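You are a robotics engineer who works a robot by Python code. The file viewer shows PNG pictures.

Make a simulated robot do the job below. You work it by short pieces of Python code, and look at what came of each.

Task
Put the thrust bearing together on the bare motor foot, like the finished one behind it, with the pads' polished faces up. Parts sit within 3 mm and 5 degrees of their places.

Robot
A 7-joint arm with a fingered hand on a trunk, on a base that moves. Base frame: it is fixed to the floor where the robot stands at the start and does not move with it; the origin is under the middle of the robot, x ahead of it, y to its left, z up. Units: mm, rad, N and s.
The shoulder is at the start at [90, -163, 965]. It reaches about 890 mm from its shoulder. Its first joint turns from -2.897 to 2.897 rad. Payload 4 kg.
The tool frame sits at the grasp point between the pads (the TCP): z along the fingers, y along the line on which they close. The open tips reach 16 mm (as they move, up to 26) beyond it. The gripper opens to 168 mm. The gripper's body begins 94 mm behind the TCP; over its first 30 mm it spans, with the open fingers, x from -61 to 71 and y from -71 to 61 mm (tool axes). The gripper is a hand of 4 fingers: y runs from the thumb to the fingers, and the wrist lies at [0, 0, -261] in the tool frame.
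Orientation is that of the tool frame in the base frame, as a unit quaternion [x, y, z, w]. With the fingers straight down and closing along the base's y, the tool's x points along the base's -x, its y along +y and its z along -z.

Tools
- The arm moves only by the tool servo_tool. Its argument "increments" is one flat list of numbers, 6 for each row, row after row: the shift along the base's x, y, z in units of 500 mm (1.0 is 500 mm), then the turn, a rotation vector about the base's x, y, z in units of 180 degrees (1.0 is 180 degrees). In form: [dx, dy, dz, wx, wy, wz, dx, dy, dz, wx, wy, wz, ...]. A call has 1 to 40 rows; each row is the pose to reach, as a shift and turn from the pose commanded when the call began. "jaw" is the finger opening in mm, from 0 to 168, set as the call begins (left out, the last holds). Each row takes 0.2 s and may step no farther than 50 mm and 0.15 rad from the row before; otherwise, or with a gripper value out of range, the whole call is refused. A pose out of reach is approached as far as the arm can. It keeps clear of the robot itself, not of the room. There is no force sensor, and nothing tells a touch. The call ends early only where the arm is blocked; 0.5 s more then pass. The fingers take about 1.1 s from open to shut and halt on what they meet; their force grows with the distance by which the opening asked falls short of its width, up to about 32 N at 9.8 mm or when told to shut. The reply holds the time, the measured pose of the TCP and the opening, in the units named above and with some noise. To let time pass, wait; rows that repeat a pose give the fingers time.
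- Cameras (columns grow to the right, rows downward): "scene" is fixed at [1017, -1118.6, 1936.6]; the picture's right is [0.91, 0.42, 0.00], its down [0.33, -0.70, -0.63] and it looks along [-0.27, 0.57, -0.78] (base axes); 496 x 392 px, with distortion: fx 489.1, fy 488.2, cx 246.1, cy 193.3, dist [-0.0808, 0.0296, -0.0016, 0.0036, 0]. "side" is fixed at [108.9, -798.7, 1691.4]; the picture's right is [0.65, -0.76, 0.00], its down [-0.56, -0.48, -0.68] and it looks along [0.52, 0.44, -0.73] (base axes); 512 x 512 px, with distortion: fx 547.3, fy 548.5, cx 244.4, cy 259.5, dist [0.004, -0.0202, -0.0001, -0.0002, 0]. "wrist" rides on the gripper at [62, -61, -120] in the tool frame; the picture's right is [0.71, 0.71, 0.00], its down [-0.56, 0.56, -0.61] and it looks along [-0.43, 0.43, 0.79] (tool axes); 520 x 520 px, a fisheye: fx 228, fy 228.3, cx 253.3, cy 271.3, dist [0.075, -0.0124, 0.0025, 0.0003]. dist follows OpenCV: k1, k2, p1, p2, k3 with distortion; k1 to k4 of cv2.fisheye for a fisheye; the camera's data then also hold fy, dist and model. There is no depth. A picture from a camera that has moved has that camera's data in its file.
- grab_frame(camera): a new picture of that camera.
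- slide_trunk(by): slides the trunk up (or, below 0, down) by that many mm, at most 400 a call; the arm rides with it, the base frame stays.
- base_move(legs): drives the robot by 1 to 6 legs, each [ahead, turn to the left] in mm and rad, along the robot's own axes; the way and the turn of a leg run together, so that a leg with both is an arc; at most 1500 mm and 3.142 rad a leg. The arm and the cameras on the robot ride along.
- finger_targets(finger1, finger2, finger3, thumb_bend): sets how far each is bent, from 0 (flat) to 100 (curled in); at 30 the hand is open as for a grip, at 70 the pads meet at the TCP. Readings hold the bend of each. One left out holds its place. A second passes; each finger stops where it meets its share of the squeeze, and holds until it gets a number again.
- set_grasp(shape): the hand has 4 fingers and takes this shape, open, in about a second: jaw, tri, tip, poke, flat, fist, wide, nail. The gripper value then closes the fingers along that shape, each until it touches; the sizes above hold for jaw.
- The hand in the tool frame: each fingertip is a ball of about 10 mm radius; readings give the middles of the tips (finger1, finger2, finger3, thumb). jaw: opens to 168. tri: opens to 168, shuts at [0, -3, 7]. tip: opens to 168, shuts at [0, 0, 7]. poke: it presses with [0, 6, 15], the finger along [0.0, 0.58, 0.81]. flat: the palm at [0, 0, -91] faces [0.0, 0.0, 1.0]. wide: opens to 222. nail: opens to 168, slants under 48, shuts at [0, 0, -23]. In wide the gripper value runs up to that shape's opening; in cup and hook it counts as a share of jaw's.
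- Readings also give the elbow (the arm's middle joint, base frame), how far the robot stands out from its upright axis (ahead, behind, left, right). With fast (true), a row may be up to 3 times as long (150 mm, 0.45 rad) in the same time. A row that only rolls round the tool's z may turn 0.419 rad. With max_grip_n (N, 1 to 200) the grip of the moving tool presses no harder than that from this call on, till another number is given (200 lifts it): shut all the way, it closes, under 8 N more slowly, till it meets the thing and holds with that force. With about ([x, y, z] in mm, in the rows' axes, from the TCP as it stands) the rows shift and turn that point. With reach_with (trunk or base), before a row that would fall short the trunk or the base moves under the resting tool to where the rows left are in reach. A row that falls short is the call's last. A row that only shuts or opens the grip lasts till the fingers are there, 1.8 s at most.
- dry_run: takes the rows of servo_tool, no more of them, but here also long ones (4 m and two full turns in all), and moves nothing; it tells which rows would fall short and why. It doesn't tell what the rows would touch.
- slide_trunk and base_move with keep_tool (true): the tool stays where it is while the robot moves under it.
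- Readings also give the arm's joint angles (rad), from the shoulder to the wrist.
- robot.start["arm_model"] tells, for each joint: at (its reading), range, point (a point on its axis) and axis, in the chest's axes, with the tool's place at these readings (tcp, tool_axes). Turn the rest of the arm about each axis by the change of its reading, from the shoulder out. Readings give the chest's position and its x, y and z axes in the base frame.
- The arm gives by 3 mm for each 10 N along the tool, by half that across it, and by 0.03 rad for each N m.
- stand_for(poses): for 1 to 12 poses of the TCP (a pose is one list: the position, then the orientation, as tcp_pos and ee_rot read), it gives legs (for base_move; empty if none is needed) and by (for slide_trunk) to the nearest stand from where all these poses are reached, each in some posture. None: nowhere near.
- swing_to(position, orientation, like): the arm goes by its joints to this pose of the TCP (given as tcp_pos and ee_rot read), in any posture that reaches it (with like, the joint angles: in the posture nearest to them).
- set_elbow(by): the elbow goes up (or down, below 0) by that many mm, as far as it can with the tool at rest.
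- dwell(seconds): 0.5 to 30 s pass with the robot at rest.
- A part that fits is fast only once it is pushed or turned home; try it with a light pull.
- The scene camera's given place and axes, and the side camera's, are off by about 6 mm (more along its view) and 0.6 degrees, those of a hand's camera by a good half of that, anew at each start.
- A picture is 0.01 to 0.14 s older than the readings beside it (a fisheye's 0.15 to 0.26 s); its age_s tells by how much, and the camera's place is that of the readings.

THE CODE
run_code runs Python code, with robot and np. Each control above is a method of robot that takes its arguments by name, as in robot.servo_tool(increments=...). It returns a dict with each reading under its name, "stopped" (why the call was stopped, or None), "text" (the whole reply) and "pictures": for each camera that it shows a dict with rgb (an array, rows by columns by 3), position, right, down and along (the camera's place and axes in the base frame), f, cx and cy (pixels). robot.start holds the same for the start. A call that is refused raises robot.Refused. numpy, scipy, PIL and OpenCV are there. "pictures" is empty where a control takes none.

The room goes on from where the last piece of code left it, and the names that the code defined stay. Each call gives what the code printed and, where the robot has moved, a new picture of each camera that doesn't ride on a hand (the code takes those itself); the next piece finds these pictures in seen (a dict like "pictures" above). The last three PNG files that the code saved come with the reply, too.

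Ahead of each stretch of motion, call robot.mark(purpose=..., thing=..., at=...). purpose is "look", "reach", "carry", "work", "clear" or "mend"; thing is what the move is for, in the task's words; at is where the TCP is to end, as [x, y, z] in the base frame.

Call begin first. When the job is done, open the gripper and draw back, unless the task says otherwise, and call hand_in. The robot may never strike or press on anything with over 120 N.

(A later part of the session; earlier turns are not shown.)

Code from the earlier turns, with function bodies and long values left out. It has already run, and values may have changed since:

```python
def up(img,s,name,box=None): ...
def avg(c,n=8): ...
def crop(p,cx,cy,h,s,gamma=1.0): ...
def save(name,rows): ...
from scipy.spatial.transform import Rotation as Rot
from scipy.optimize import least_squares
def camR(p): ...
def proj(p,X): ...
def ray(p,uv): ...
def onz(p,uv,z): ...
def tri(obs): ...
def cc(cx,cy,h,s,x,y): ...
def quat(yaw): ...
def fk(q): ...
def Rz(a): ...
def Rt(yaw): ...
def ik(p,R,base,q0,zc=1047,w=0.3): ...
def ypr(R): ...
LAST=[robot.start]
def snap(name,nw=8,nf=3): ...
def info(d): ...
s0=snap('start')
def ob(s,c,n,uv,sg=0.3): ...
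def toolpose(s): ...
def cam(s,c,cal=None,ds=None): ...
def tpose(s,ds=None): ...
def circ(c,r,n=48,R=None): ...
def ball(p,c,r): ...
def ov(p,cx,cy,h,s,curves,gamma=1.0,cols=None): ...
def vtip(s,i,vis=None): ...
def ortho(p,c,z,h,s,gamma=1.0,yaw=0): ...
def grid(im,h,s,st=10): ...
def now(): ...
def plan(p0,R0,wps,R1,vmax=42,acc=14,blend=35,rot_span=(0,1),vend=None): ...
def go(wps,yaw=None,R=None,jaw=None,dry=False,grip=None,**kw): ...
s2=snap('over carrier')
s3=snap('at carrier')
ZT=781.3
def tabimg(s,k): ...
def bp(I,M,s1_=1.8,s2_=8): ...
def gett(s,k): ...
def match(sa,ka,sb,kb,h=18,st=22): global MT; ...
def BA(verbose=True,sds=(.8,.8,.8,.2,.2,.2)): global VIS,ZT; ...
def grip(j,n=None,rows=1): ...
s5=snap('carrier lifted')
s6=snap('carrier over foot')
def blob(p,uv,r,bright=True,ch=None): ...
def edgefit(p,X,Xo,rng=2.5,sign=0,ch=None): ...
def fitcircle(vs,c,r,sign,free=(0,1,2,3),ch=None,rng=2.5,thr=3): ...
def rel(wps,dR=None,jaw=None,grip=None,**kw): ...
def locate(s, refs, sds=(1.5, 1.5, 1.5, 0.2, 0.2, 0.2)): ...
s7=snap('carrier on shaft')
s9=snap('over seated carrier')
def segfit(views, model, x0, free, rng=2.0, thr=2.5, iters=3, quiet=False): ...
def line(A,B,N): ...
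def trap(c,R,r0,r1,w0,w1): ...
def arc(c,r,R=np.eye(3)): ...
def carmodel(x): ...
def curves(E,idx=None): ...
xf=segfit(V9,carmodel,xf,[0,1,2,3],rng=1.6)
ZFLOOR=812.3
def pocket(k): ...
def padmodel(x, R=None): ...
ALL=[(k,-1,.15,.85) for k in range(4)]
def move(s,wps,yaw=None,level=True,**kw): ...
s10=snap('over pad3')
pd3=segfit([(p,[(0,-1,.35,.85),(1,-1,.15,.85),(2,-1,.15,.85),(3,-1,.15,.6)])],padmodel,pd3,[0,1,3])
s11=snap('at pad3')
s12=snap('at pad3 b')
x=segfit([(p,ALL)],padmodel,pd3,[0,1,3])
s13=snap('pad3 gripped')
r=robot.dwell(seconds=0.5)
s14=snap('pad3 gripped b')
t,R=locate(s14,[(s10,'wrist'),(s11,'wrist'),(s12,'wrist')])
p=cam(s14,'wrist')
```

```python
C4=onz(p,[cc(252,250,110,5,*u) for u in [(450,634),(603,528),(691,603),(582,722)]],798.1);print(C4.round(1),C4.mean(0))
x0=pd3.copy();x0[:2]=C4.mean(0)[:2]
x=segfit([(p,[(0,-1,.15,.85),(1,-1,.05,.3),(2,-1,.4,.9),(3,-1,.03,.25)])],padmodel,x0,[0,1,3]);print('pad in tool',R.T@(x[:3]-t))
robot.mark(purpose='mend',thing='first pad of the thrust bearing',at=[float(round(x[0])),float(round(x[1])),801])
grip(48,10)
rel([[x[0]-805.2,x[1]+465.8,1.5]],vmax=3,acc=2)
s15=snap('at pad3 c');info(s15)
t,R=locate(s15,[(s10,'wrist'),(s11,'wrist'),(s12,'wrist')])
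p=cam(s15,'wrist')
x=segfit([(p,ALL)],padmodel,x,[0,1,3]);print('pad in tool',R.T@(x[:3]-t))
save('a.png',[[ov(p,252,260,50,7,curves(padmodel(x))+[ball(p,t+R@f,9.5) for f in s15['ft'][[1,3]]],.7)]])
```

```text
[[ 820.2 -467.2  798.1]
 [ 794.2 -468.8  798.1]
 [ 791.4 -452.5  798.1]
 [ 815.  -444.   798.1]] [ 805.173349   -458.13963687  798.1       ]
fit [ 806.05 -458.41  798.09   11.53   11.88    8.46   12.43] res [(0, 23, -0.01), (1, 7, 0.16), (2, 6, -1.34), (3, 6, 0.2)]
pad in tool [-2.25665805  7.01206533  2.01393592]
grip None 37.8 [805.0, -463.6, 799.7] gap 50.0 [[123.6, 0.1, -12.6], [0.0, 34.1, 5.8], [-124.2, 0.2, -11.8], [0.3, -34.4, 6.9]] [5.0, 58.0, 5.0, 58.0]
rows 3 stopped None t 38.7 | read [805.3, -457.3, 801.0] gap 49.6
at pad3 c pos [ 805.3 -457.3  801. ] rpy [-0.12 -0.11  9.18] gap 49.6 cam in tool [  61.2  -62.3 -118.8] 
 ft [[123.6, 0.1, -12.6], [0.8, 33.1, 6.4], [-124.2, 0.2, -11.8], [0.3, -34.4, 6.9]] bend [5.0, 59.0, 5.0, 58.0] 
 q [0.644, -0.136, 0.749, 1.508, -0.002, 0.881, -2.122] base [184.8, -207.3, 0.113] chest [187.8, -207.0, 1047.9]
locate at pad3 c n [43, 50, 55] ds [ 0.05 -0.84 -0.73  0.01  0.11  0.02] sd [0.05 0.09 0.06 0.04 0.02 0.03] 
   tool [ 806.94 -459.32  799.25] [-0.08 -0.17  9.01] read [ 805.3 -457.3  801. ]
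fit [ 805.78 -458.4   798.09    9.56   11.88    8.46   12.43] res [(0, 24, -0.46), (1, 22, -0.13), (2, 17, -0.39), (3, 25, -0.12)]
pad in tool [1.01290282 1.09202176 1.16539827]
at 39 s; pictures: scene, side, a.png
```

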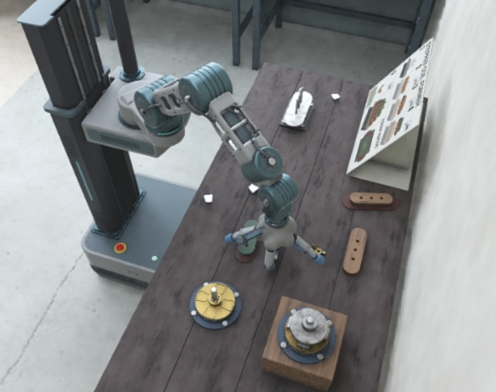

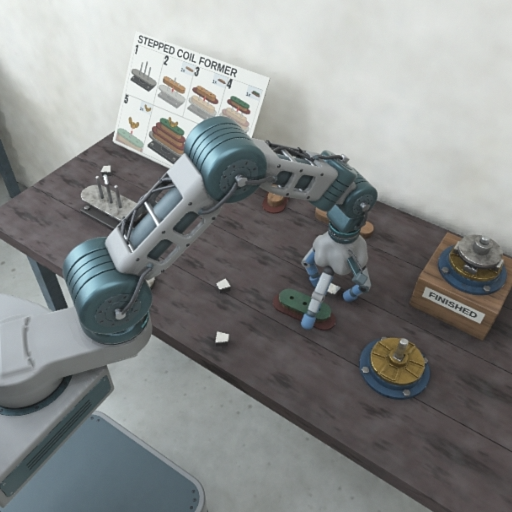

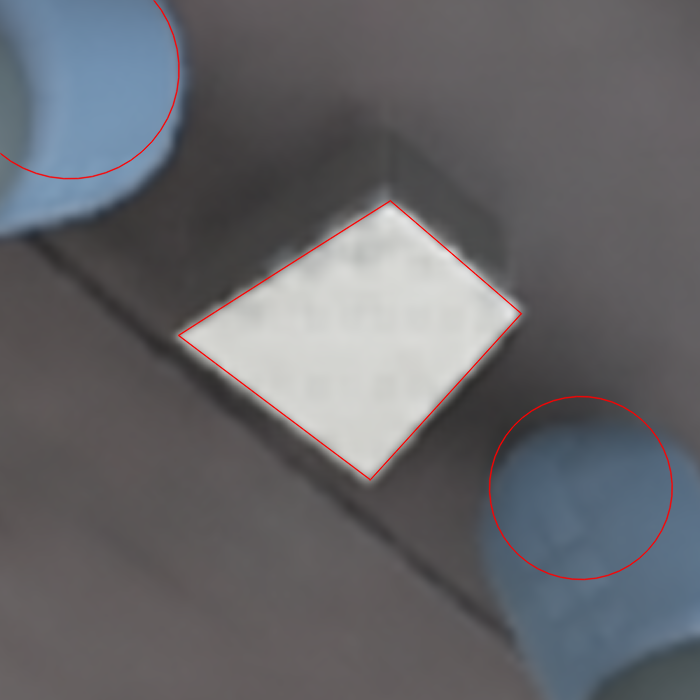

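```python
robot.mark(purpose='reach',thing='first pad of the thrust bearing',at=[806,-459,800])
grip(0,10)
s16=snap('pad3 pinched');info(s16)
t,R=locate(s16,[(s10,'wrist'),(s11,'wrist'),(s15,'wrist')])
p=cam(s16,'wrist')
save('a.png',[[ov(p,252,260,50,9,curves(padmodel(x))+[ball(p,t+R@f,9.5) for f in s16['ft'][[1,3]]],.7)]])
```

```text
grip None 40.9 [805.2, -457.3, 800.7] gap 20.7 [[114.3, -0.5, -4.5], [0.2, 19.7, 5.8], [-113.8, -0.1, -3.5], [0.6, -15.4, 5.0]] [14.0, 65.0, 13.0, 66.0]
pad3 pinched pos [ 805.2 -457.3  800.7] rpy [-0.12 -0.11  9.06] gap 20.7 cam in tool [  60.9  -62.5 -118.7] 
 ft [[114.3, -0.5, -4.5], [0.2, 19.7, 5.8], [-113.8, -0.1, -3.5], [0.6, -15.4, 5.0]] bend [14.0, 65.0, 13.0, 66.0] 
 q [0.644, -0.136, 0.75, 1.506, -0.002, 0.881, -2.122] base [184.8, -207.3, 0.113] chest [187.9, -207.0, 1047.9]
locate pad3 pinched n [44, 45, 55] ds [-0.57  0.83 -0.35  0.01  0.09  0.03] sd [0.05 0.08 0.05 0.04 0.02 0.02] 
   tool [ 806.26 -457.71  799.24] [-0.04 -0.15  9.01] read [ 805.2 -457.3  800.7]
at 41 s; pictures: scene, side, a.png
```

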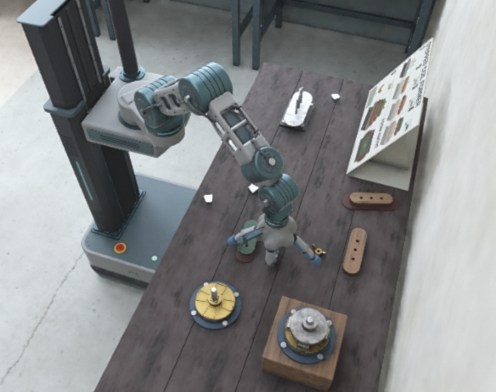

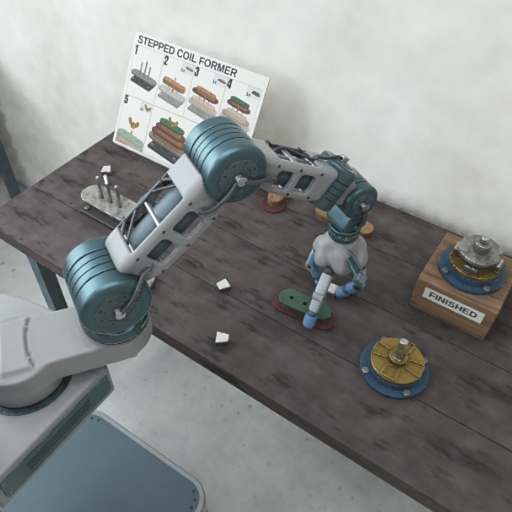

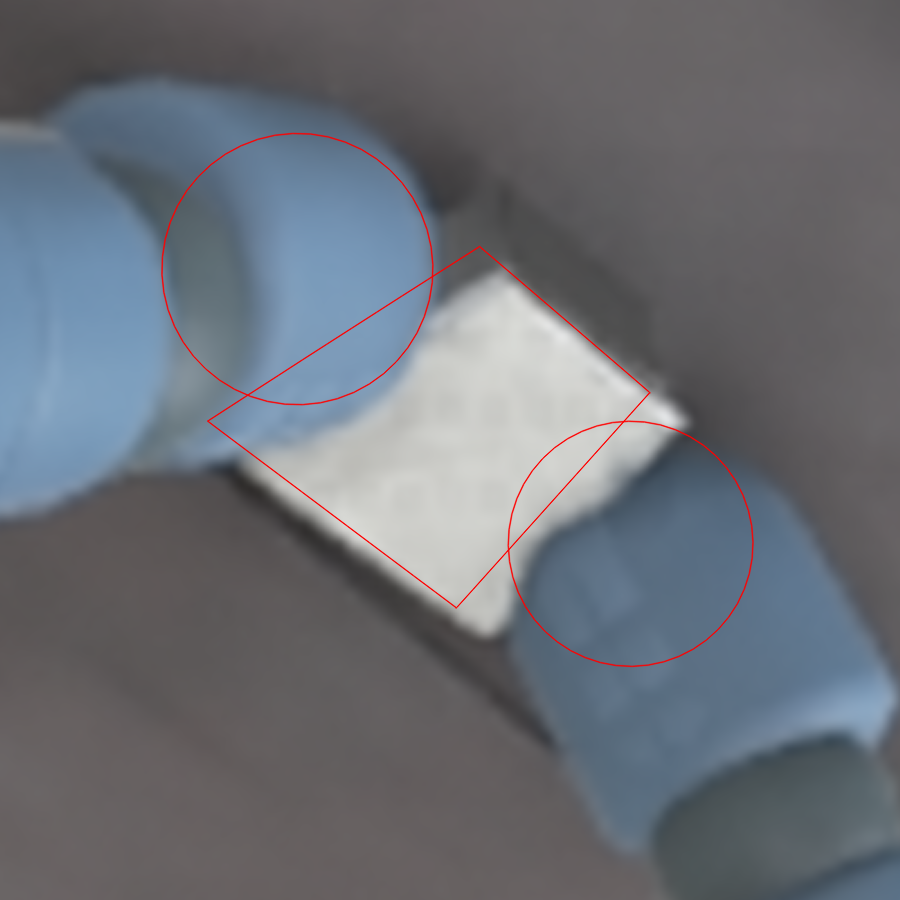

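```python
GR=[(0,-1,.2,.85),(1,-1,.05,.25),(2,-1,.15,.85),(3,-1,.03,.25)]
x0=x.copy();x0[:2]+=(Rz(x[3])@[0,2.9,0])[:2]
xg=segfit([(p,GR)],padmodel,x0,[0,1,3]);PT_=R.T@(xg[:3]-t);print('pad in tool',PT_,'yaw diff',xg[3]-ypr(R)[2])
pc,pa=pocket(0);yaw=pa-(xg[3]-ypr(R)[2])
def tcpfor(c,ztop,yaw,PT_): return np.r_[c,ztop]-Rt(yaw)@PT_
u=np.array([np.cos(np.radians(pa)),np.sin(np.radians(pa))])
hv=tcpfor(pc-3*u,848,yaw,PT_);print(hv,yaw)
robot.mark(purpose='carry',thing='first pad of the thrust bearing',at=tcpfor(pc,828.3,yaw,PT_).round(0).tolist())
move(s16,[[t[0],t[1],862],[748,-575,862],hv],yaw=yaw,vmax=26,acc=5,blend=[30,40],rot_span=(.15,.9))
s17=snap('pad3 over pocket');info(s17)
t,R=locate(s17,[(s9,'wrist'),(s6,'wrist'),(s7,'wrist'),(s0,'side'),(s0,'scene')])
up(s17['wrist']['rgb'],2,'w.png')
p=cam(s17,'wrist')
save('a.png',[[crop(s16['wrist'],252,250,60,6.5,.7),ov(p,252,250,60,6.5,curves(carmodel(xf)),.7)]])
```

```text
fit [ 806.14 -455.54  798.09   12.64   11.88    8.46   12.43] res [(0, 22, -0.32), (1, 5, 0.04), (2, 17, -0.84), (3, 8, -0.0)]
pad in tool [-0.21271861  2.15638562  1.1518882 ] yaw diff 3.636320604709258
[ 759.10676071 -652.31197212  849.1518882 ] 2.00616053016181
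rows 15 stopped None t 44.6 | read [758.6, -650.6, 850.1] gap 19.2
pad3 over pocket pos [ 758.6 -650.6  850.1] rpy [0.12 0.11 1.83] gap 19.2 cam in tool [  61.   -62.4 -118.8] 
 ft [[96.9, 0.0, 5.6], [0.2, 19.7, 5.8], [-109.3, 1.0, -0.1], [0.2, -14.7, 6.4]] bend [27.0, 65.0, 17.0, 67.0] 
 q [0.841, -0.009, 0.949, 0.955, 0.0, 1.239, -2.321] base [184.8, -207.3, 0.113] chest [187.9, -207.1, 1047.9]
locate pad3 over pocket n [50, 33, 25, 71, 59] ds [ 0.2   0.41  0.61  0.01 -0.04 -0.13] sd [0.07 0.07 0.05 0.03 0.03 0.02] 
   tool [ 759.73 -651.56  849.47] [0.08 0.08 1.82] read [ 758.6 -650.6  850.1]
at 45 s; pictures: scene, side, w.png, a.png
```

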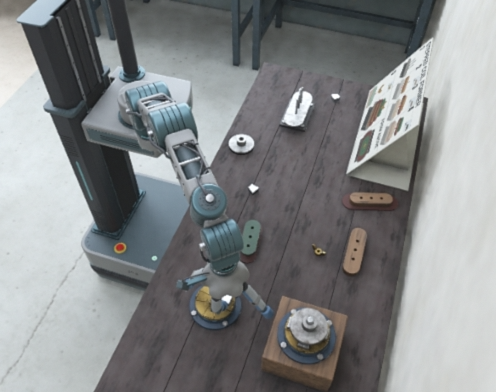

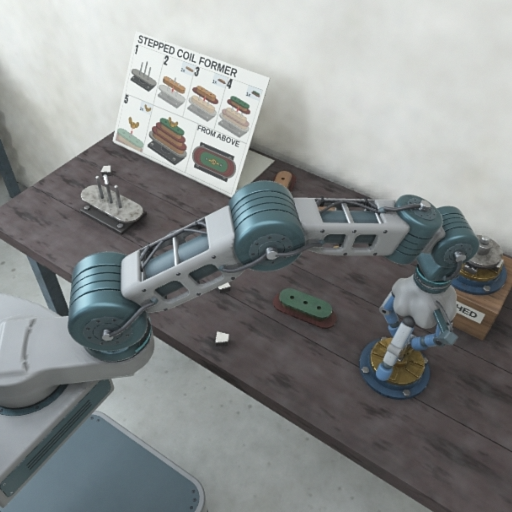

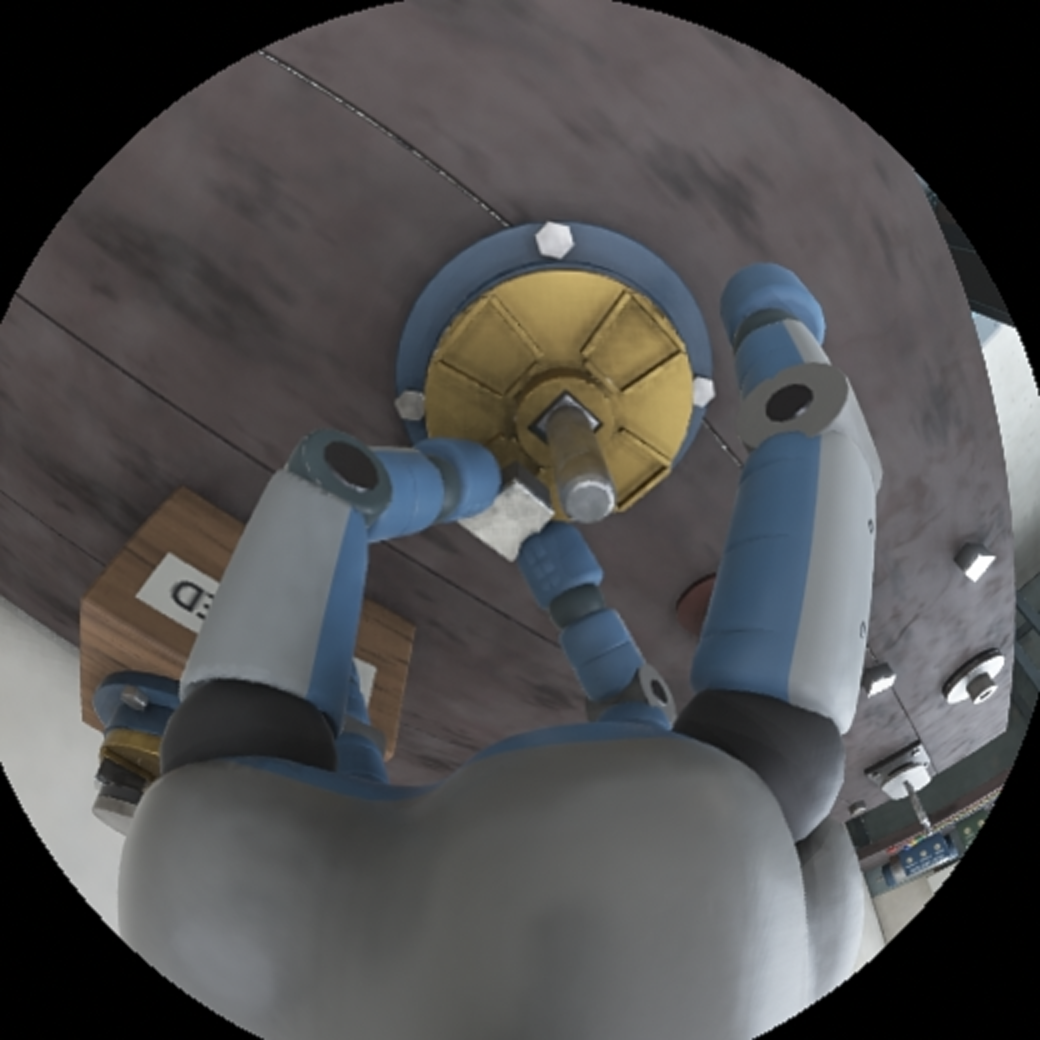

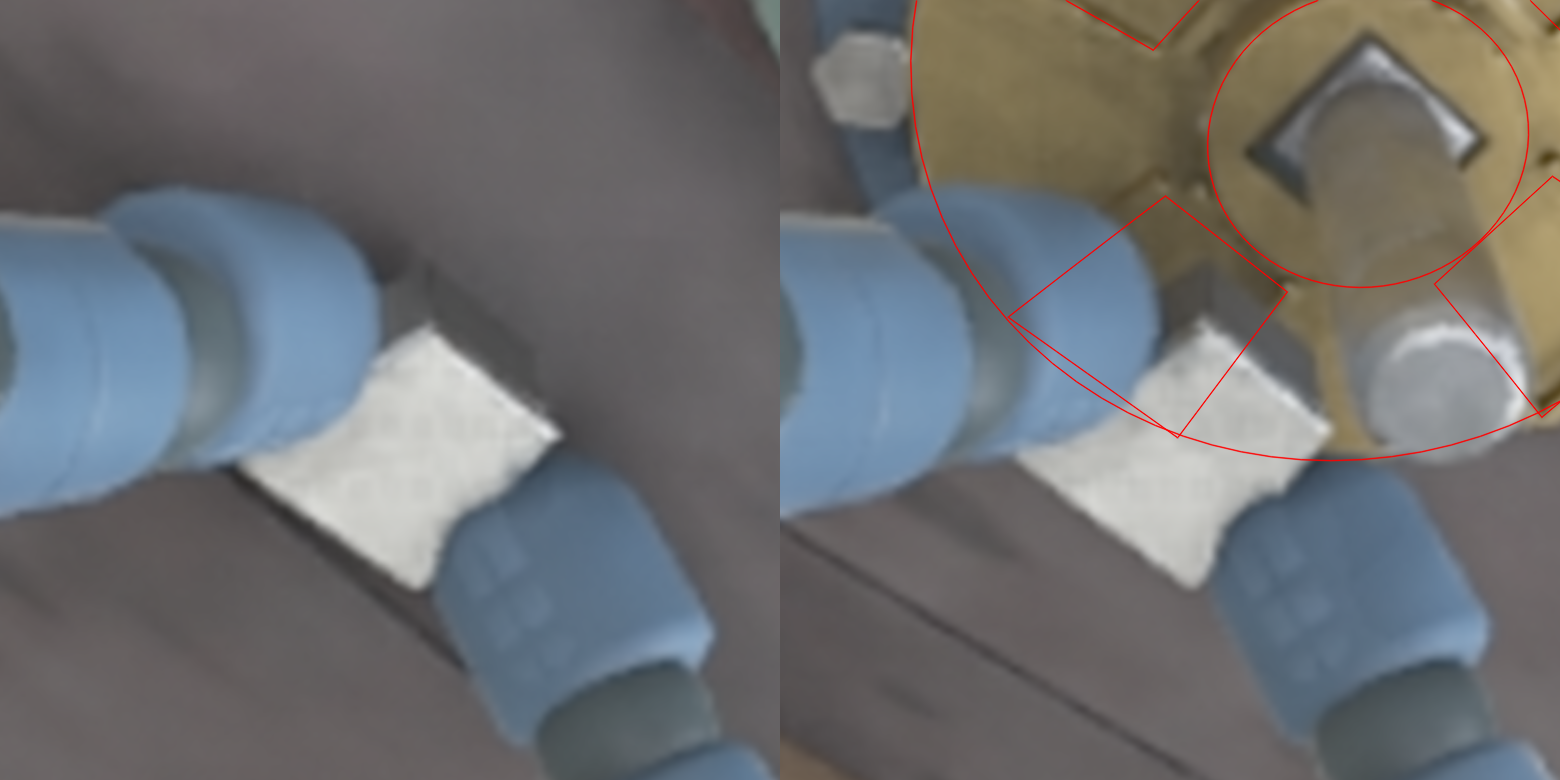

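```python
r=robot.dwell(seconds=0.5);LAST[0]=r;print(r['fingertips'],r['tcp_pos'],r['finger_gap'])
s18=snap('pad3 over pocket b');t,R=locate(s18,[(s9,'wrist'),(s17,'wrist'),(s0,'side'),(s0,'scene')])
p=cam(s18,'wrist')
save('a.png',[[ov(p,300,230,130,4,[ball(p,t+R@f,9.5) for f in s18['ft']]+curves(carmodel(xf)),.7)]])
def heldmodel(t,R):
    # pad pose in the tool: x,y,z of top middle, turn about z, pitch, roll ; side = +1 if the wide end points along tool -x
    def m(x):
        Rp=R@Rt(0).T@Rot.from_euler('zyx',[x[3],x[4],x[5]],degrees=True).as_matrix()
        c=t+R@x[:3];E=trap(c,Rp,-x[6],x[6],x[7],x[8]);E+=trap(c-Rp[:,2]*x[9],Rp,-x[6],x[6],x[7],x[8]);return E
    return m
t6,R6=tpose(s16)
h0=np.array([*PT_,3.6,0,0,12.05,8.5,12.5,15.9])
h16=segfit([(cam(s16,'wrist'),GR)],heldmodel(t6,R6),h0,[0,1,3,6])
h18=segfit([(p,GR)],heldmodel(t,R),h16,[0,1,3])
save('b.png',[[ov(cam(s16,'wrist'),252,255,32,12,curves(heldmodel(t6,R6)(h16)),.6),ov(p,252,255,32,12,curves(heldmodel(t,R)(h18)),.6)],[crop(cam(s16,'wrist'),252,255,32,12,.6),crop(p,252,255,32,12,.6)]])
```

```text
[[96.9, 0.0, 5.6], [0.2, 19.7, 5.8], [-109.3, 1.0, -0.1], [0.2, -14.7, 6.4]] [758.7, -650.5, 850.2] 19.2
locate pad3 over pocket b n [47, 133, 71, 58] ds [ 0.25  0.45  0.47 -0.01 -0.05 -0.12] sd [0.04 0.05 0.03 0.01 0.01 0.01] 
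   tool [ 759.89 -651.35  849.42] [0.06 0.06 1.84] read [ 758.7 -650.5  850.2]
fit [-0.02  2.14  1.15  2.59  0.    0.   12.26  8.5  12.5  15.9 ] res [(0, 22, -0.02), (1, 6, -0.49), (2, 17, 0.05), (3, 8, -0.02)]
fit [ 0.2   2.58  1.15  0.49  0.    0.   12.26  8.5  12.5  15.9 ] res [(0, 22, -0.02), (1, 5, 0.09), (2, 17, -0.02), (3, 8, 0.03)]
at 45 s; pictures: scene, side, a.png, b.png
```

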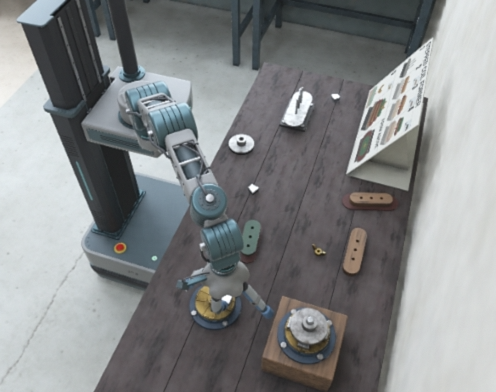

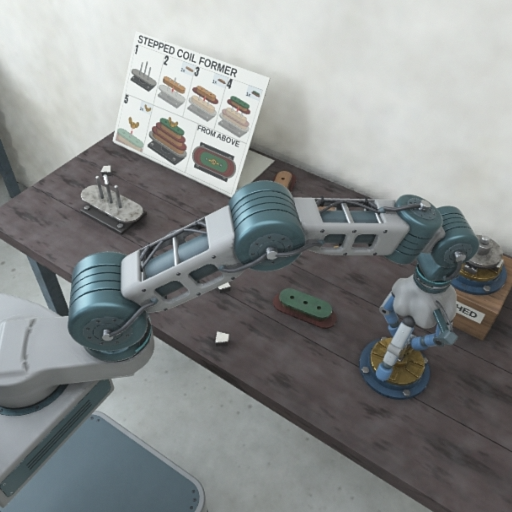

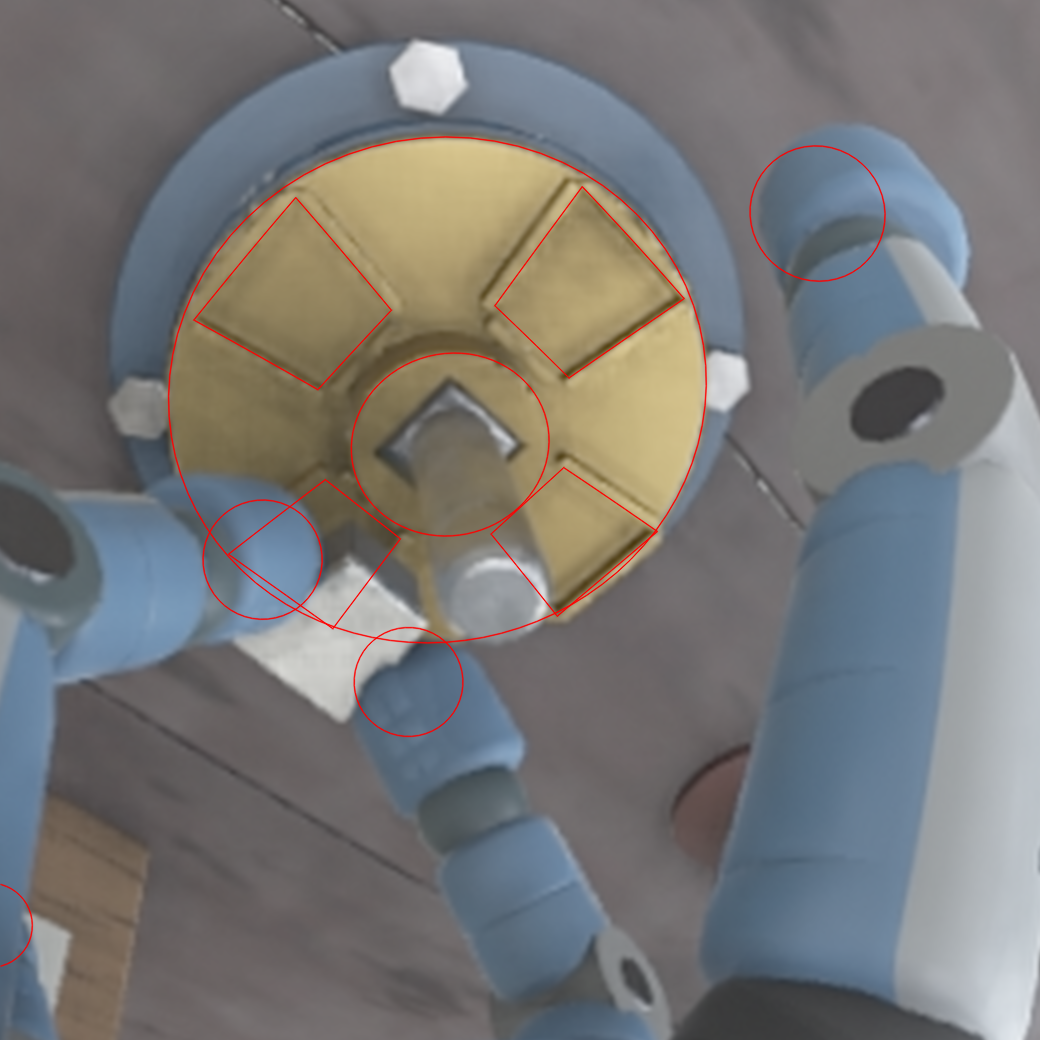

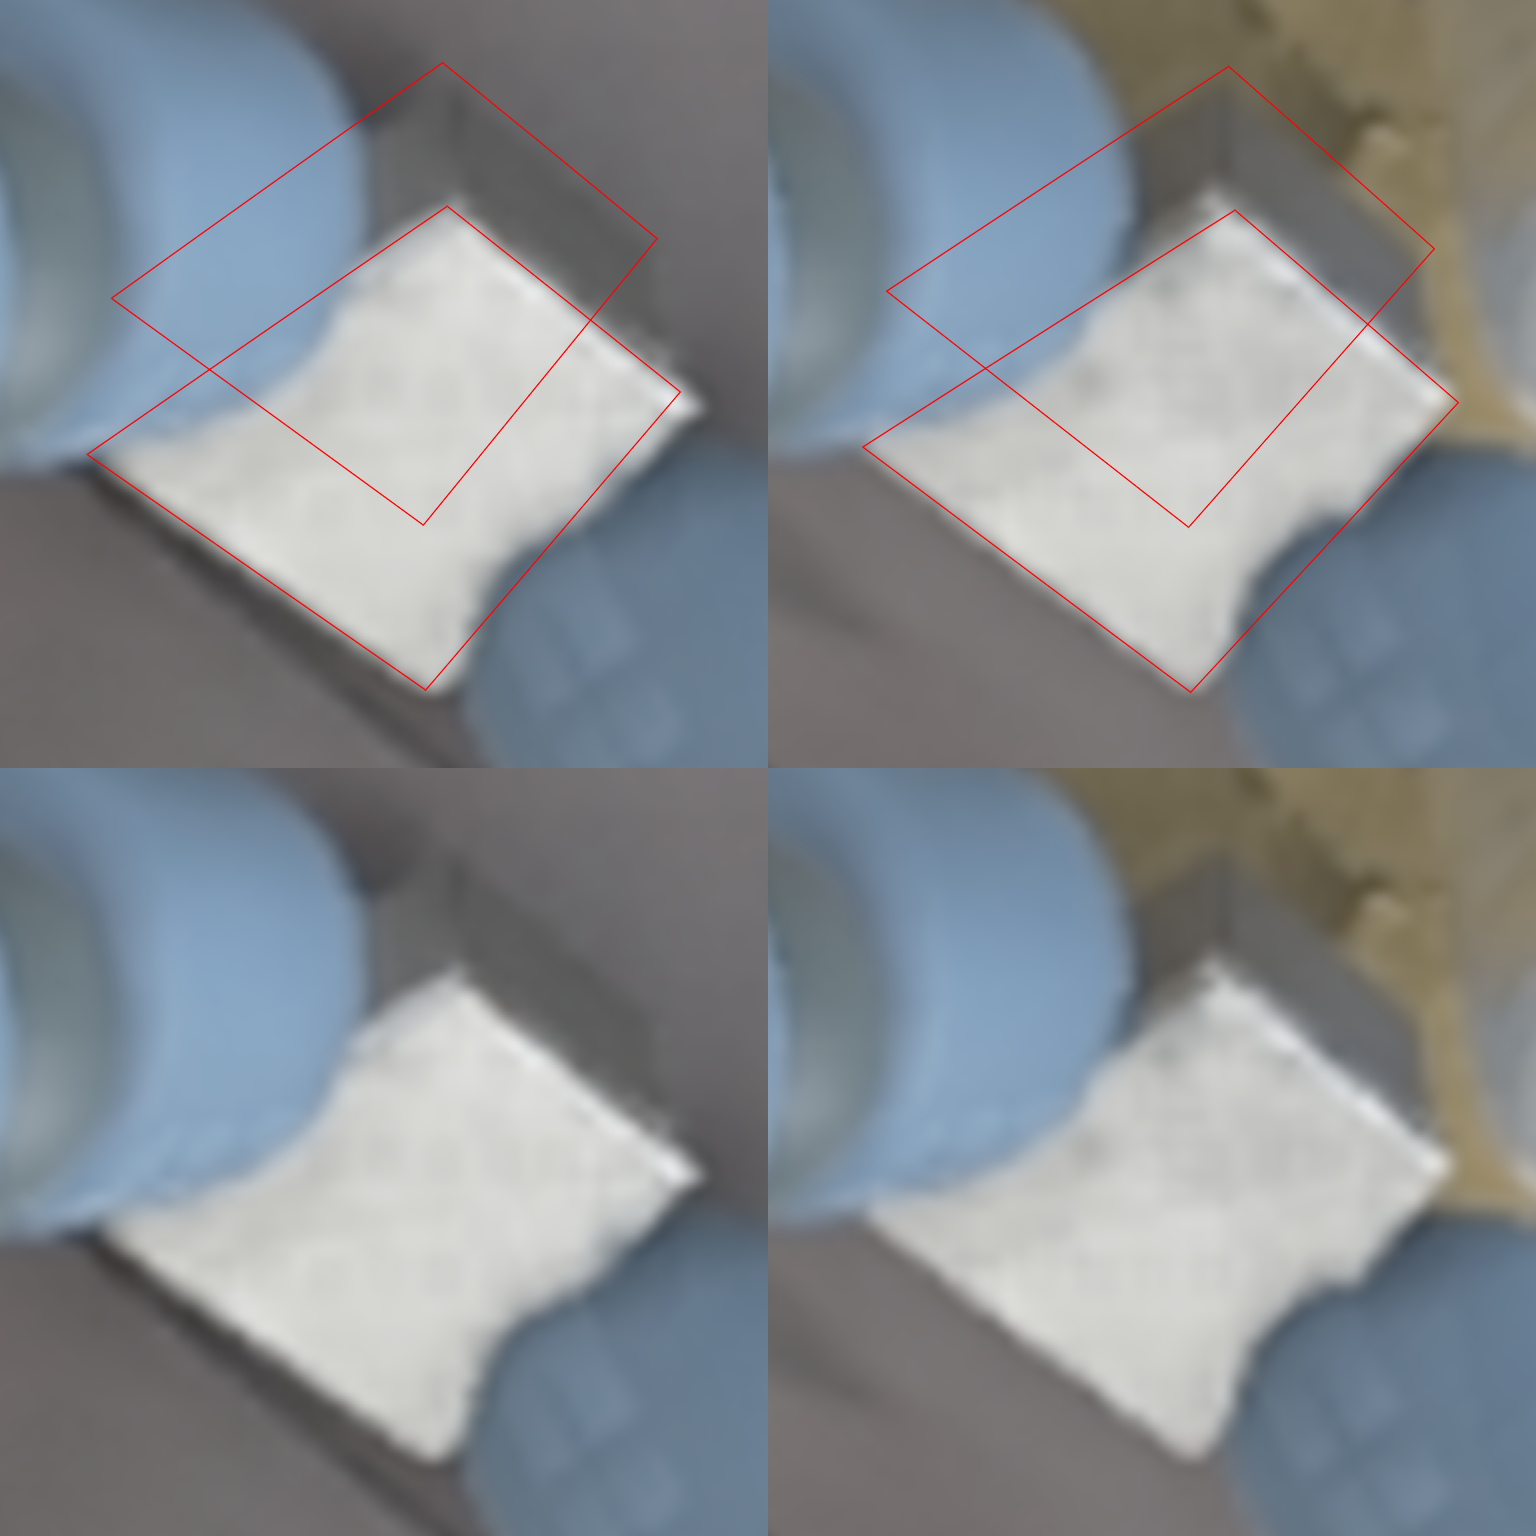

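```python
def segfit(views,model,x0,free,rng=2.0,thr=2.5,iters=3,quiet=False,prior=None):
    x=np.array(x0,float);free=list(free);xs=x.copy()
    for it in range(iters):
        D=[];E=model(x)
        for p,es in views:
            for k,sign,u0,u1,*ch in es:
                L=np.linalg.norm(np.diff(proj(p,E[k](np.linspace(u0,u1,9))[0]),axis=0),axis=1).sum();u=np.linspace(u0,u1,max(4,int(L)))
                X,N=E[k](u);e,nn,g=edgefit(p,X,X+N,rng,sign,ch[0] if ch else None);ok=g>(ch[1] if len(ch)>1 else thr)
                if ok.any(): D.append((p,k,u[ok],e[ok],nn[ok]))
        def f(y,sep=False):
            z=x.copy();z[free]=y;E=model(z);r=[((proj(p,E[k](u)[0])-e)*nn).sum(1) for p,k,u,e,nn in D]
            if sep: return r
            if prior: r.append(np.array([(z[i]-xs[i])/s_*.25 for i,s_ in prior.items()]))
            return np.concatenate(r)
        so=least_squares(f,x[free],loss='cauchy',f_scale=.25);x[free]=so.x
    if not quiet: print('fit',x.round(2),'res',[(d[1],len(r),round(float(np.median(r)),2)) for d,r in zip(D,f(so.x,True))])
    return x
def pad3d(x): # cx,cy,zbottom,theta,halflen,w0,w1,thick
    c=np.array(x[:3]);R_=Rz(x[3]);return trap(c+[0,0,x[7]],R_,-x[4],x[4],x[5],x[6])+trap(c,R_,-x[4],x[4],x[5],x[6])
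# pad 3 on the table: far top edges and near bottom edges; pad 2 from straight above
def two(x): return pad3d([x[0],x[1],ZT,x[2],*x[6:10]])+pad3d([x[3],x[4],ZT,x[5],*x[6:10]])
E3=[(0,-1,.15,.85),(1,-1,.15,.85),(6,1,.15,.85,None,.7),(7,1,.1,.6,None,.7)];E2=[(8+k,-1,.15,.85) for k in range(4)]
xx=segfit([(cam(s,'wrist'),E3) for s in (s11,s12)]+[(cam(s10,'wrist'),E3[1:3]),(cam(s2,'wrist'),[(0,-1,.15,.85),(3,-1,.15,.85)])]+[(cam(s,'wrist'),E2) for s in (s2,s3,s5)],two,[806,-466.6,8.8,662.8,-272,-22,11.9,8.4,12.4,14.8],range(10))
save('a.png',[[ov(cam(s,'wrist'),252,y,30,12,curves(two(xx)[:8]),.5) for s,y in ((s10,228),(s12,253))],[crop(cam(s,'wrist'),252,y,30,12,.5) for s,y in ((s10,228),(s12,253))]])
```

```text
fit [ 806.18 -466.68    9.48  662.9  -272.04  -21.95   11.85    8.48   12.38
   16.14] res [(0, 23, 0.02), (1, 21, 0.01), (6, 15, 0.19), (7, 9, -1.25), (0, 24, 0.01), (1, 22, -0.07), (6, 15, -0.03), (7, 6, -1.2), (1, 19, -0.07), (6, 13, -0.12), (0, 11, 0.01), (3, 15, -0.04), (8, 23, -0.02), (9, 21, 0.06), (10, 16, -0.01), (11, 22, -0.1), (8, 35, 0.01), (9, 31, -0.02), (10, 24, 0.06), (11, 33, 0.11), (8, 28, -0.05), (9, 26, -0.01), (10, 19, -0.19), (11, 27, 0.01)]
at 45 s; pictures: a.png
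```

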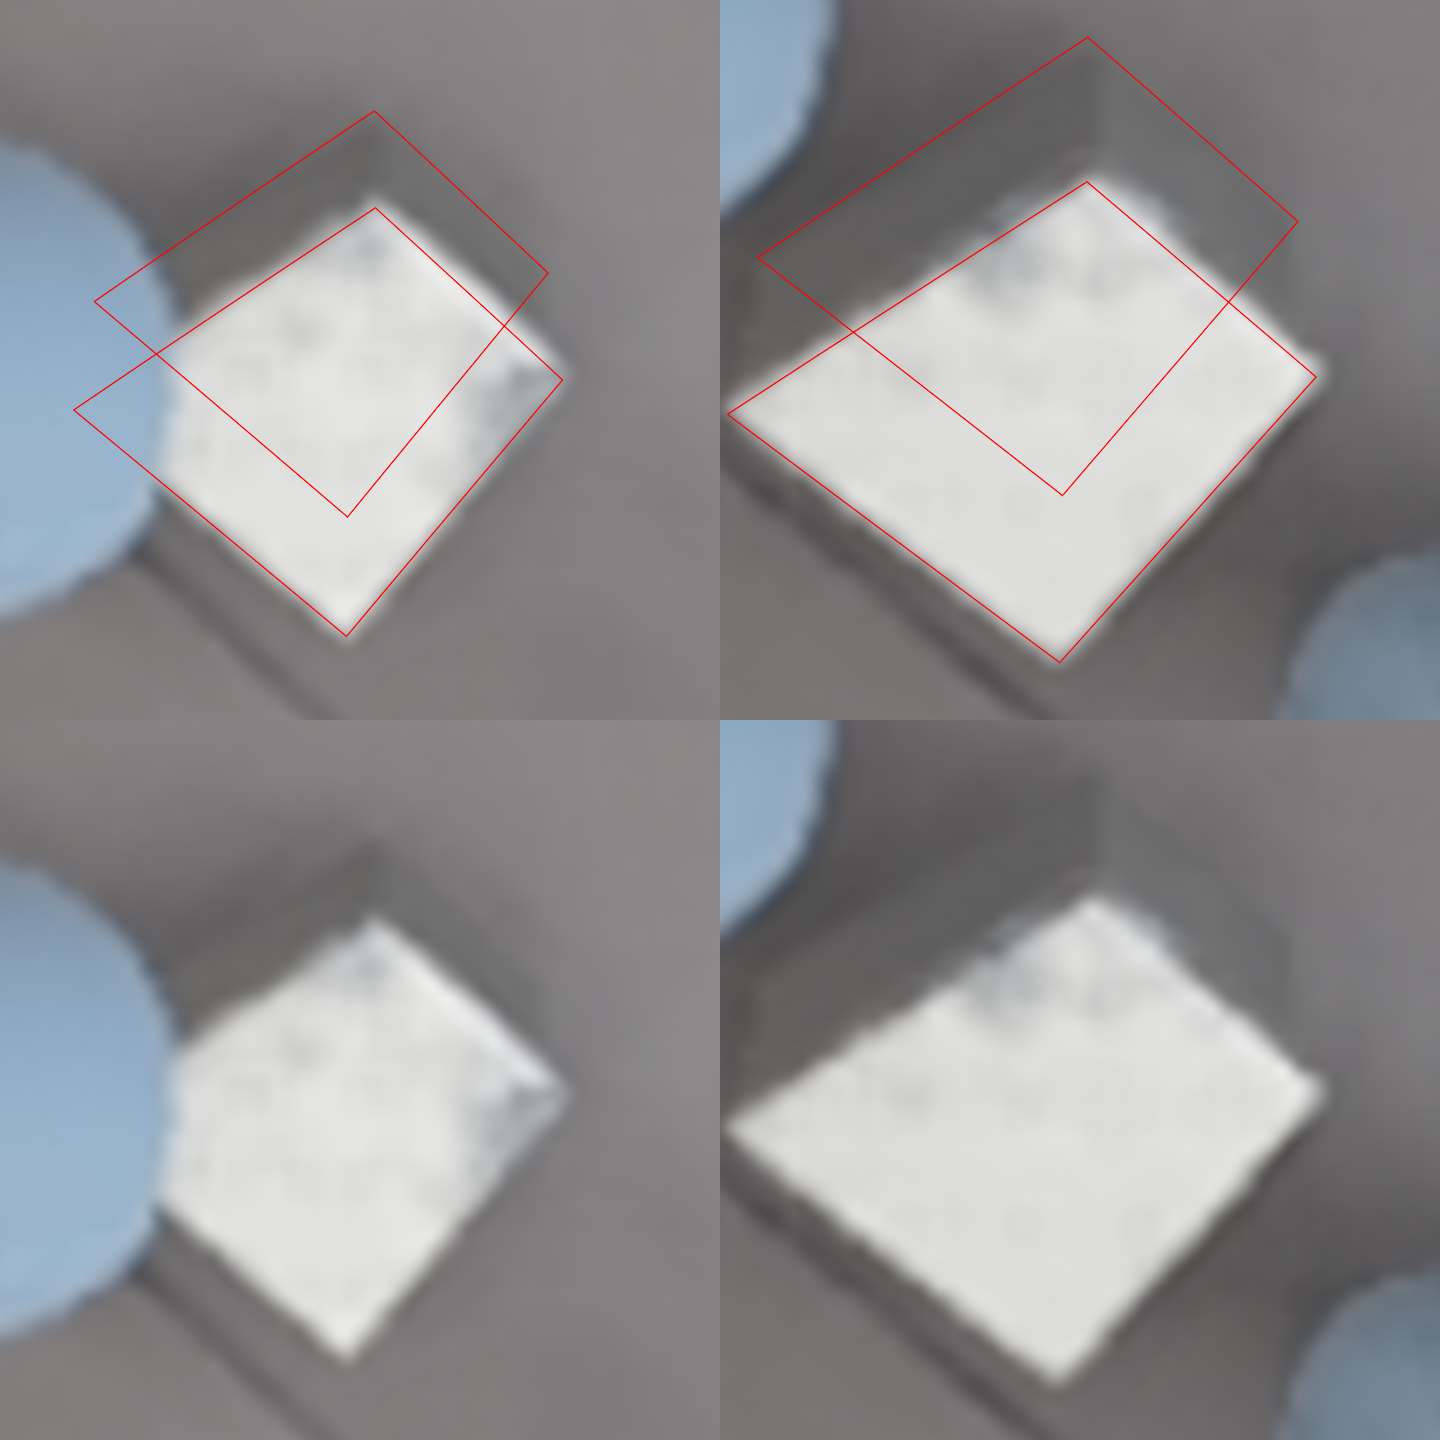

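```python
HL,W0,W1,TH=11.87,8.48,12.38,16.1
def padedges(cb,Rp,near):
    # cb: middle of the underside. edges 0-3 top, 4-7 visible lower rim, 8-11 upright corners
    up_=Rp[:,2];T=trap(cb+up_*TH,Rp,-HL,HL,W0,W1);T2=trap(cb+up_*(TH-1.2),Rp,-HL,HL,W0,W1);B=trap(cb+up_*1.5,Rp,-HL,HL,W0,W1)
    E=[T2[k] if k in near else T[k] for k in range(4)]+B
    for k in range(4):
        a=B[k](np.array([0.]))[0][0];E.append(line(a,a+up_*13,(a-cb-up_*1.5)/15))
    return E
def held(t,R,wide=False):
    def pose(x):
        return t+R@x[:3],R@Rt(0).T@Rot.from_euler('ZYX',[x[3]+(180 if wide else 0),x[4],x[5]],degrees=True).as_matrix()
    def m(x): return padedges(*pose(x),(0,1) if wide else (2,3))
    m.pose=pose;return m
brass=lambda a:a[...,0]-a[...,2]
HN=[(0,-1,.15,.88),(2,-1,.12,.88),(1,-1,.8,.95),(6,1,.1,.9,brass,2),(7,1,.04,.22,brass,2),(10,1,.1,.8,brass,2)]
hm=held(t,R);h=segfit([(p,HN)],hm,[0,1.6,17.4,1,0,0],[0,1,3,4,5],prior={4:3,5:3})
cb,Rp=hm.pose(h);print('pad bottom',cb.round(2),Rot.from_matrix(Rp).as_euler('ZYX',degrees=True).round(2),'pocket',pocket(0))
x2=segfit([(p,[(17,-1,90,290),(16,-1,150,290),(15,1,.1,.9),(9,1,.1,.9),(5,1,.1,.5)])],carmodel,xf,[0,1,3],rng=1.5,quiet=False)
save('a.png',[[ov(p,252,250,36,12,curves(hm(h),range(12)),.6),crop(p,252,250,36,12,.6)]])
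```

```text
fit [-0.13  1.51 17.4  -1.39 -0.56 -4.14] res [(0, 23, -0.23), (2, 17, -0.12), (1, 5, -0.1), (6, 17, -0.51), (7, 6, -0.04), (10, 7, 0.03)]
pad bottom [ 759.95 -649.81  832.02] [ 0.45 -0.5  -4.08] pocket (array([ 762.22932478, -649.85449928]), np.float64(5.642481134871068))
fit [ 729.64 -653.18  804.32    4.65   21.31   16.89   12.17   21.72   45.82
    9.42   13.33    8.09   49.77] res [(17, 202, 0.08), (16, 60, -0.32), (15, 29, -0.2), (9, 25, -0.52), (5, 6, -1.02)]
at 45 s; pictures: a.png
```

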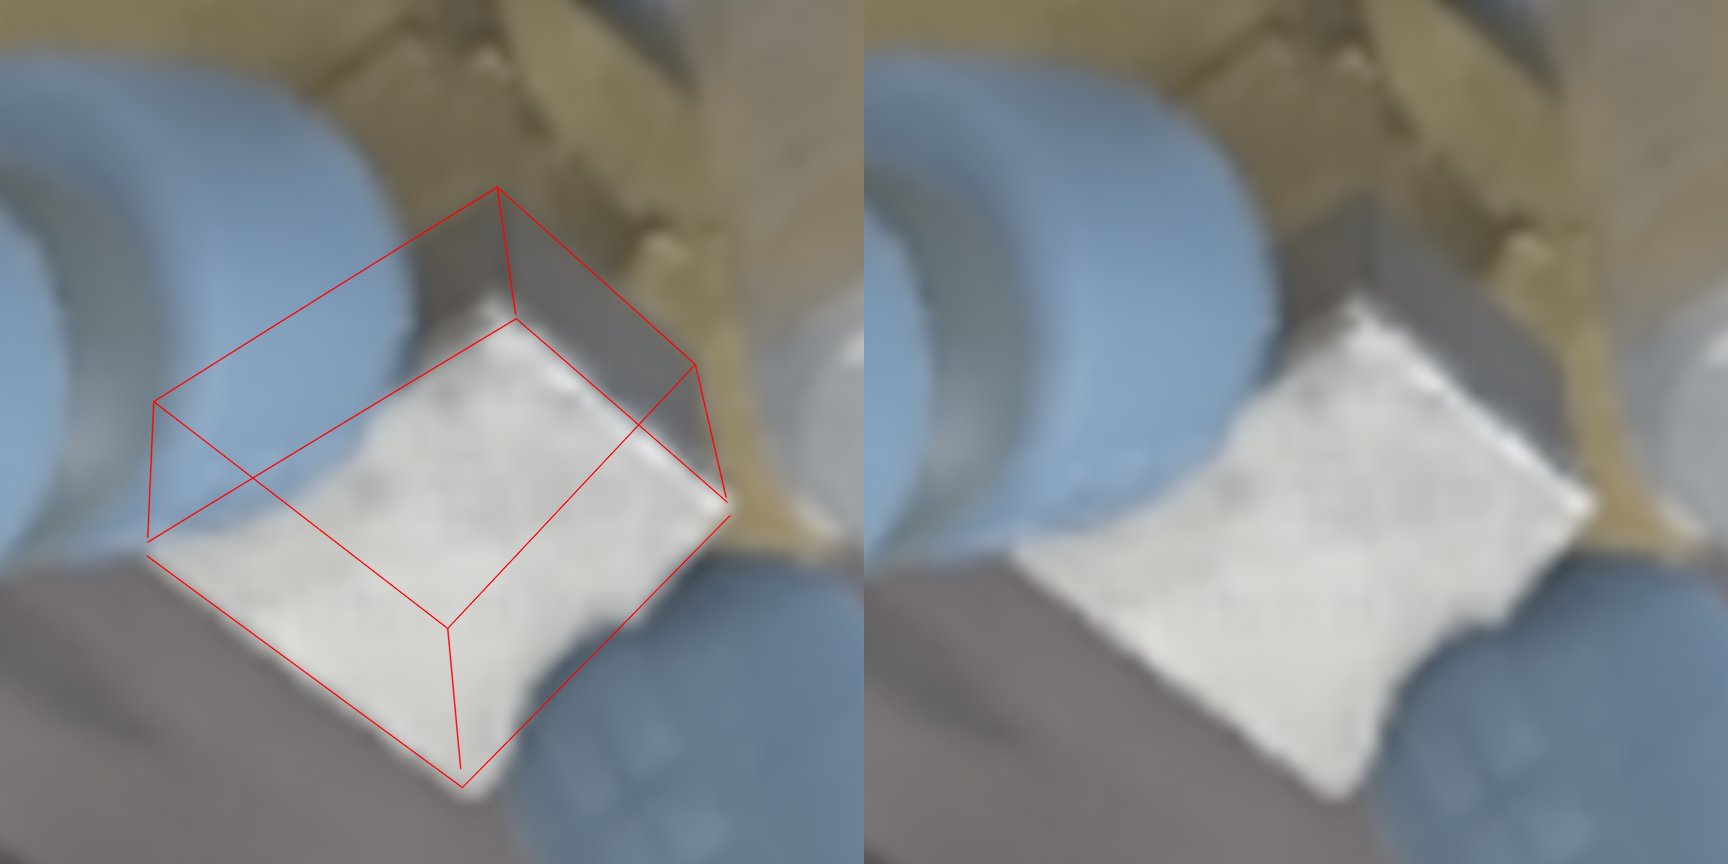

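```python
# corners: k=0 wide/-y, 1 wide/+y, 2 narrow/+y, 3 narrow/-y (pad axes); lower rim +4
def padcorners(cb,Rp,near):
    L=np.array([[HL,-W1],[HL,W1],[-HL,W0],[-HL,-W0]]);z=[TH-(1.2 if k in near else 0) for k in range(4)]
    return cb+np.r_[np.c_[L,z],np.c_[L,[1.5]*4]]@Rp.T
def pnp(s,obs,h0,free,wide=False,prior={4:4,5:4}):
    p=cam(s,'wrist');t,R=tpose(s);m=held(t,R,wide);x=np.array(h0,float);ks=list(obs);uv=np.array([obs[k] for k in ks])
    def f(y):
        z=x.copy();z[free]=y;return np.r_[((proj(p,padcorners(*m.pose(z),(1,) if wide else (3,))[ks])-uv)/.4).ravel(),[(z[i]-x[i])/v for i,v in prior.items()]]
    so=least_squares(f,x[free]);x[free]=so.x;cb,Rp=m.pose(x)
    print('pnp',x.round(2),'res',(so.fun[:2*len(ks)]*.4).round(1),'\n   bottom',cb.round(2),Rot.from_matrix(Rp).as_euler('ZYX',degrees=True).round(2));return x,cb,Rp
c_=lambda x,y:cc(252,255,32,12,x,y)
o16={3:c_(455,198),2:c_(704,407),1:c_(432,697),0:c_(92,455),7:c_(457,85),6:c_(652,252)}
o18={3:c_(445,191),2:c_(686,397),1:c_(424,697),0:c_(91,447),7:c_(455,80),6:c_(648,255)}
pnp(s16,o16,[0,2,17.0,2,0,0],[0,1,3,4,5]);pnp(s16,o16,[0,2,17.0,2,0,0],[0,1,3]);
h,cb,Rp=pnp(s18,o18,[0,2,17.5,2,0,0],[0,1,3,4,5])
```

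```text
pnp [-0.04  2.48 17.    1.15 -1.46 -0.77] res [ 0.5  0.4 -1.4 -0.5  0.  -0.5  1.  -0.1 -0.6 -0.2  0.5  0.8] 
   bottom [ 805.95 -455.26  782.24] [10.16 -1.61 -0.82]
pnp [ 0.28  2.61 17.    1.77  0.    0.  ] res [ 0.1  0.5 -1.5 -0.3  0.1 -0.6  0.9 -0.3 -0.4 -0.2  1.   0.7] 
   bottom [ 805.62 -455.18  782.24] [10.78 -0.14 -0.05]
pnp [-0.41  2.61 17.5   1.39 -1.84  1.09] res [ 0.5  0.2 -0.7 -0.1  0.1 -0.7  0.4 -0.2 -0.9  0.1  0.5  0.6] 
   bottom [ 760.19 -648.71  831.92] [ 3.23 -1.78  1.14]
at 45 s; pictures: none, as the robot has not moved
```

```python
h=np.array([-0.15,2.6,17.5,1.5,0,1.3])
def padnow(s,h,wide=False):
    cb,Rp=held(*tpose(s),wide).pose(h);return cb,Rot.from_matrix(Rp).as_euler('ZYX',degrees=True)[0]
def wrap(a): return (a+180)%360-180
def report(s,h,k,wide=False):
    cb,ya=padnow(s,h,wide);pc,pa=pocket(k);e=Rz(-pa)@np.r_[cb[:2]-pc,0]
    print('pad vs pocket: radial %.2f across %.2f turn %.2f height over floor %.2f'%(e[0],e[1],wrap(ya-pa),cb[2]-ZFLOOR));return np.r_[pc-cb[:2],ZFLOOR-cb[2]],wrap(pa-ya)
xf[7]=20;xf[10]=13.35;xf[9]=9.15;xf[:2]=[729.5,-653.15];xf[3]=5.4;CC=xf[:2].copy();CY=xf[3]
d,dy=report(s18,h,0)
rel([d+[0,0,12],d+[0,0,6.3]],Rz(dy),vmax=6,acc=3,vend=1.5,blend=3,rot_span=(0,.7))
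s19=snap('pad3 near pocket');t,R=locate(s19,[(s9,'wrist'),(s17,'wrist'),(s0,'side'),(s0,'scene')]);print(s19['ft'].tolist())
d,dy=report(s19,h,0);p=cam(s19,'wrist')
save('a.png',[[ov(p,252,250,36,12,curves(held(t,R)(h),range(12))+curves(carmodel(xf)),.6,[(255,0,0)]*12+[(0,255,0)]*18),crop(p,252,250,36,12,.6)]])
```

```text
pad vs pocket: radial -2.28 across 1.54 turn -2.06 height over floor 19.62
rows 5 stopped None t 46.4 | read [760.9, -653.5, 835.6] gap 19.2
locate pad3 near pocket n [44, 107, 66, 62] ds [ 1.25  2.36  1.82 -0.01 -0.05  0.04] sd [0.05 0.05 0.04 0.02 0.02 0.01] 
   tool [ 762.78 -654.22  837.1 ] [0.16 0.14 3.55] read [ 760.9 -653.5  835.6]
[[96.9, 0.0, 5.6], [0.2, 19.7, 5.8], [-109.3, 1.0, -0.1], [0.2, -14.7, 6.4]]
pad vs pocket: radial 0.22 across -1.55 turn -0.35 height over floor 7.31
at 46 s; pictures: scene, side, a.png
```

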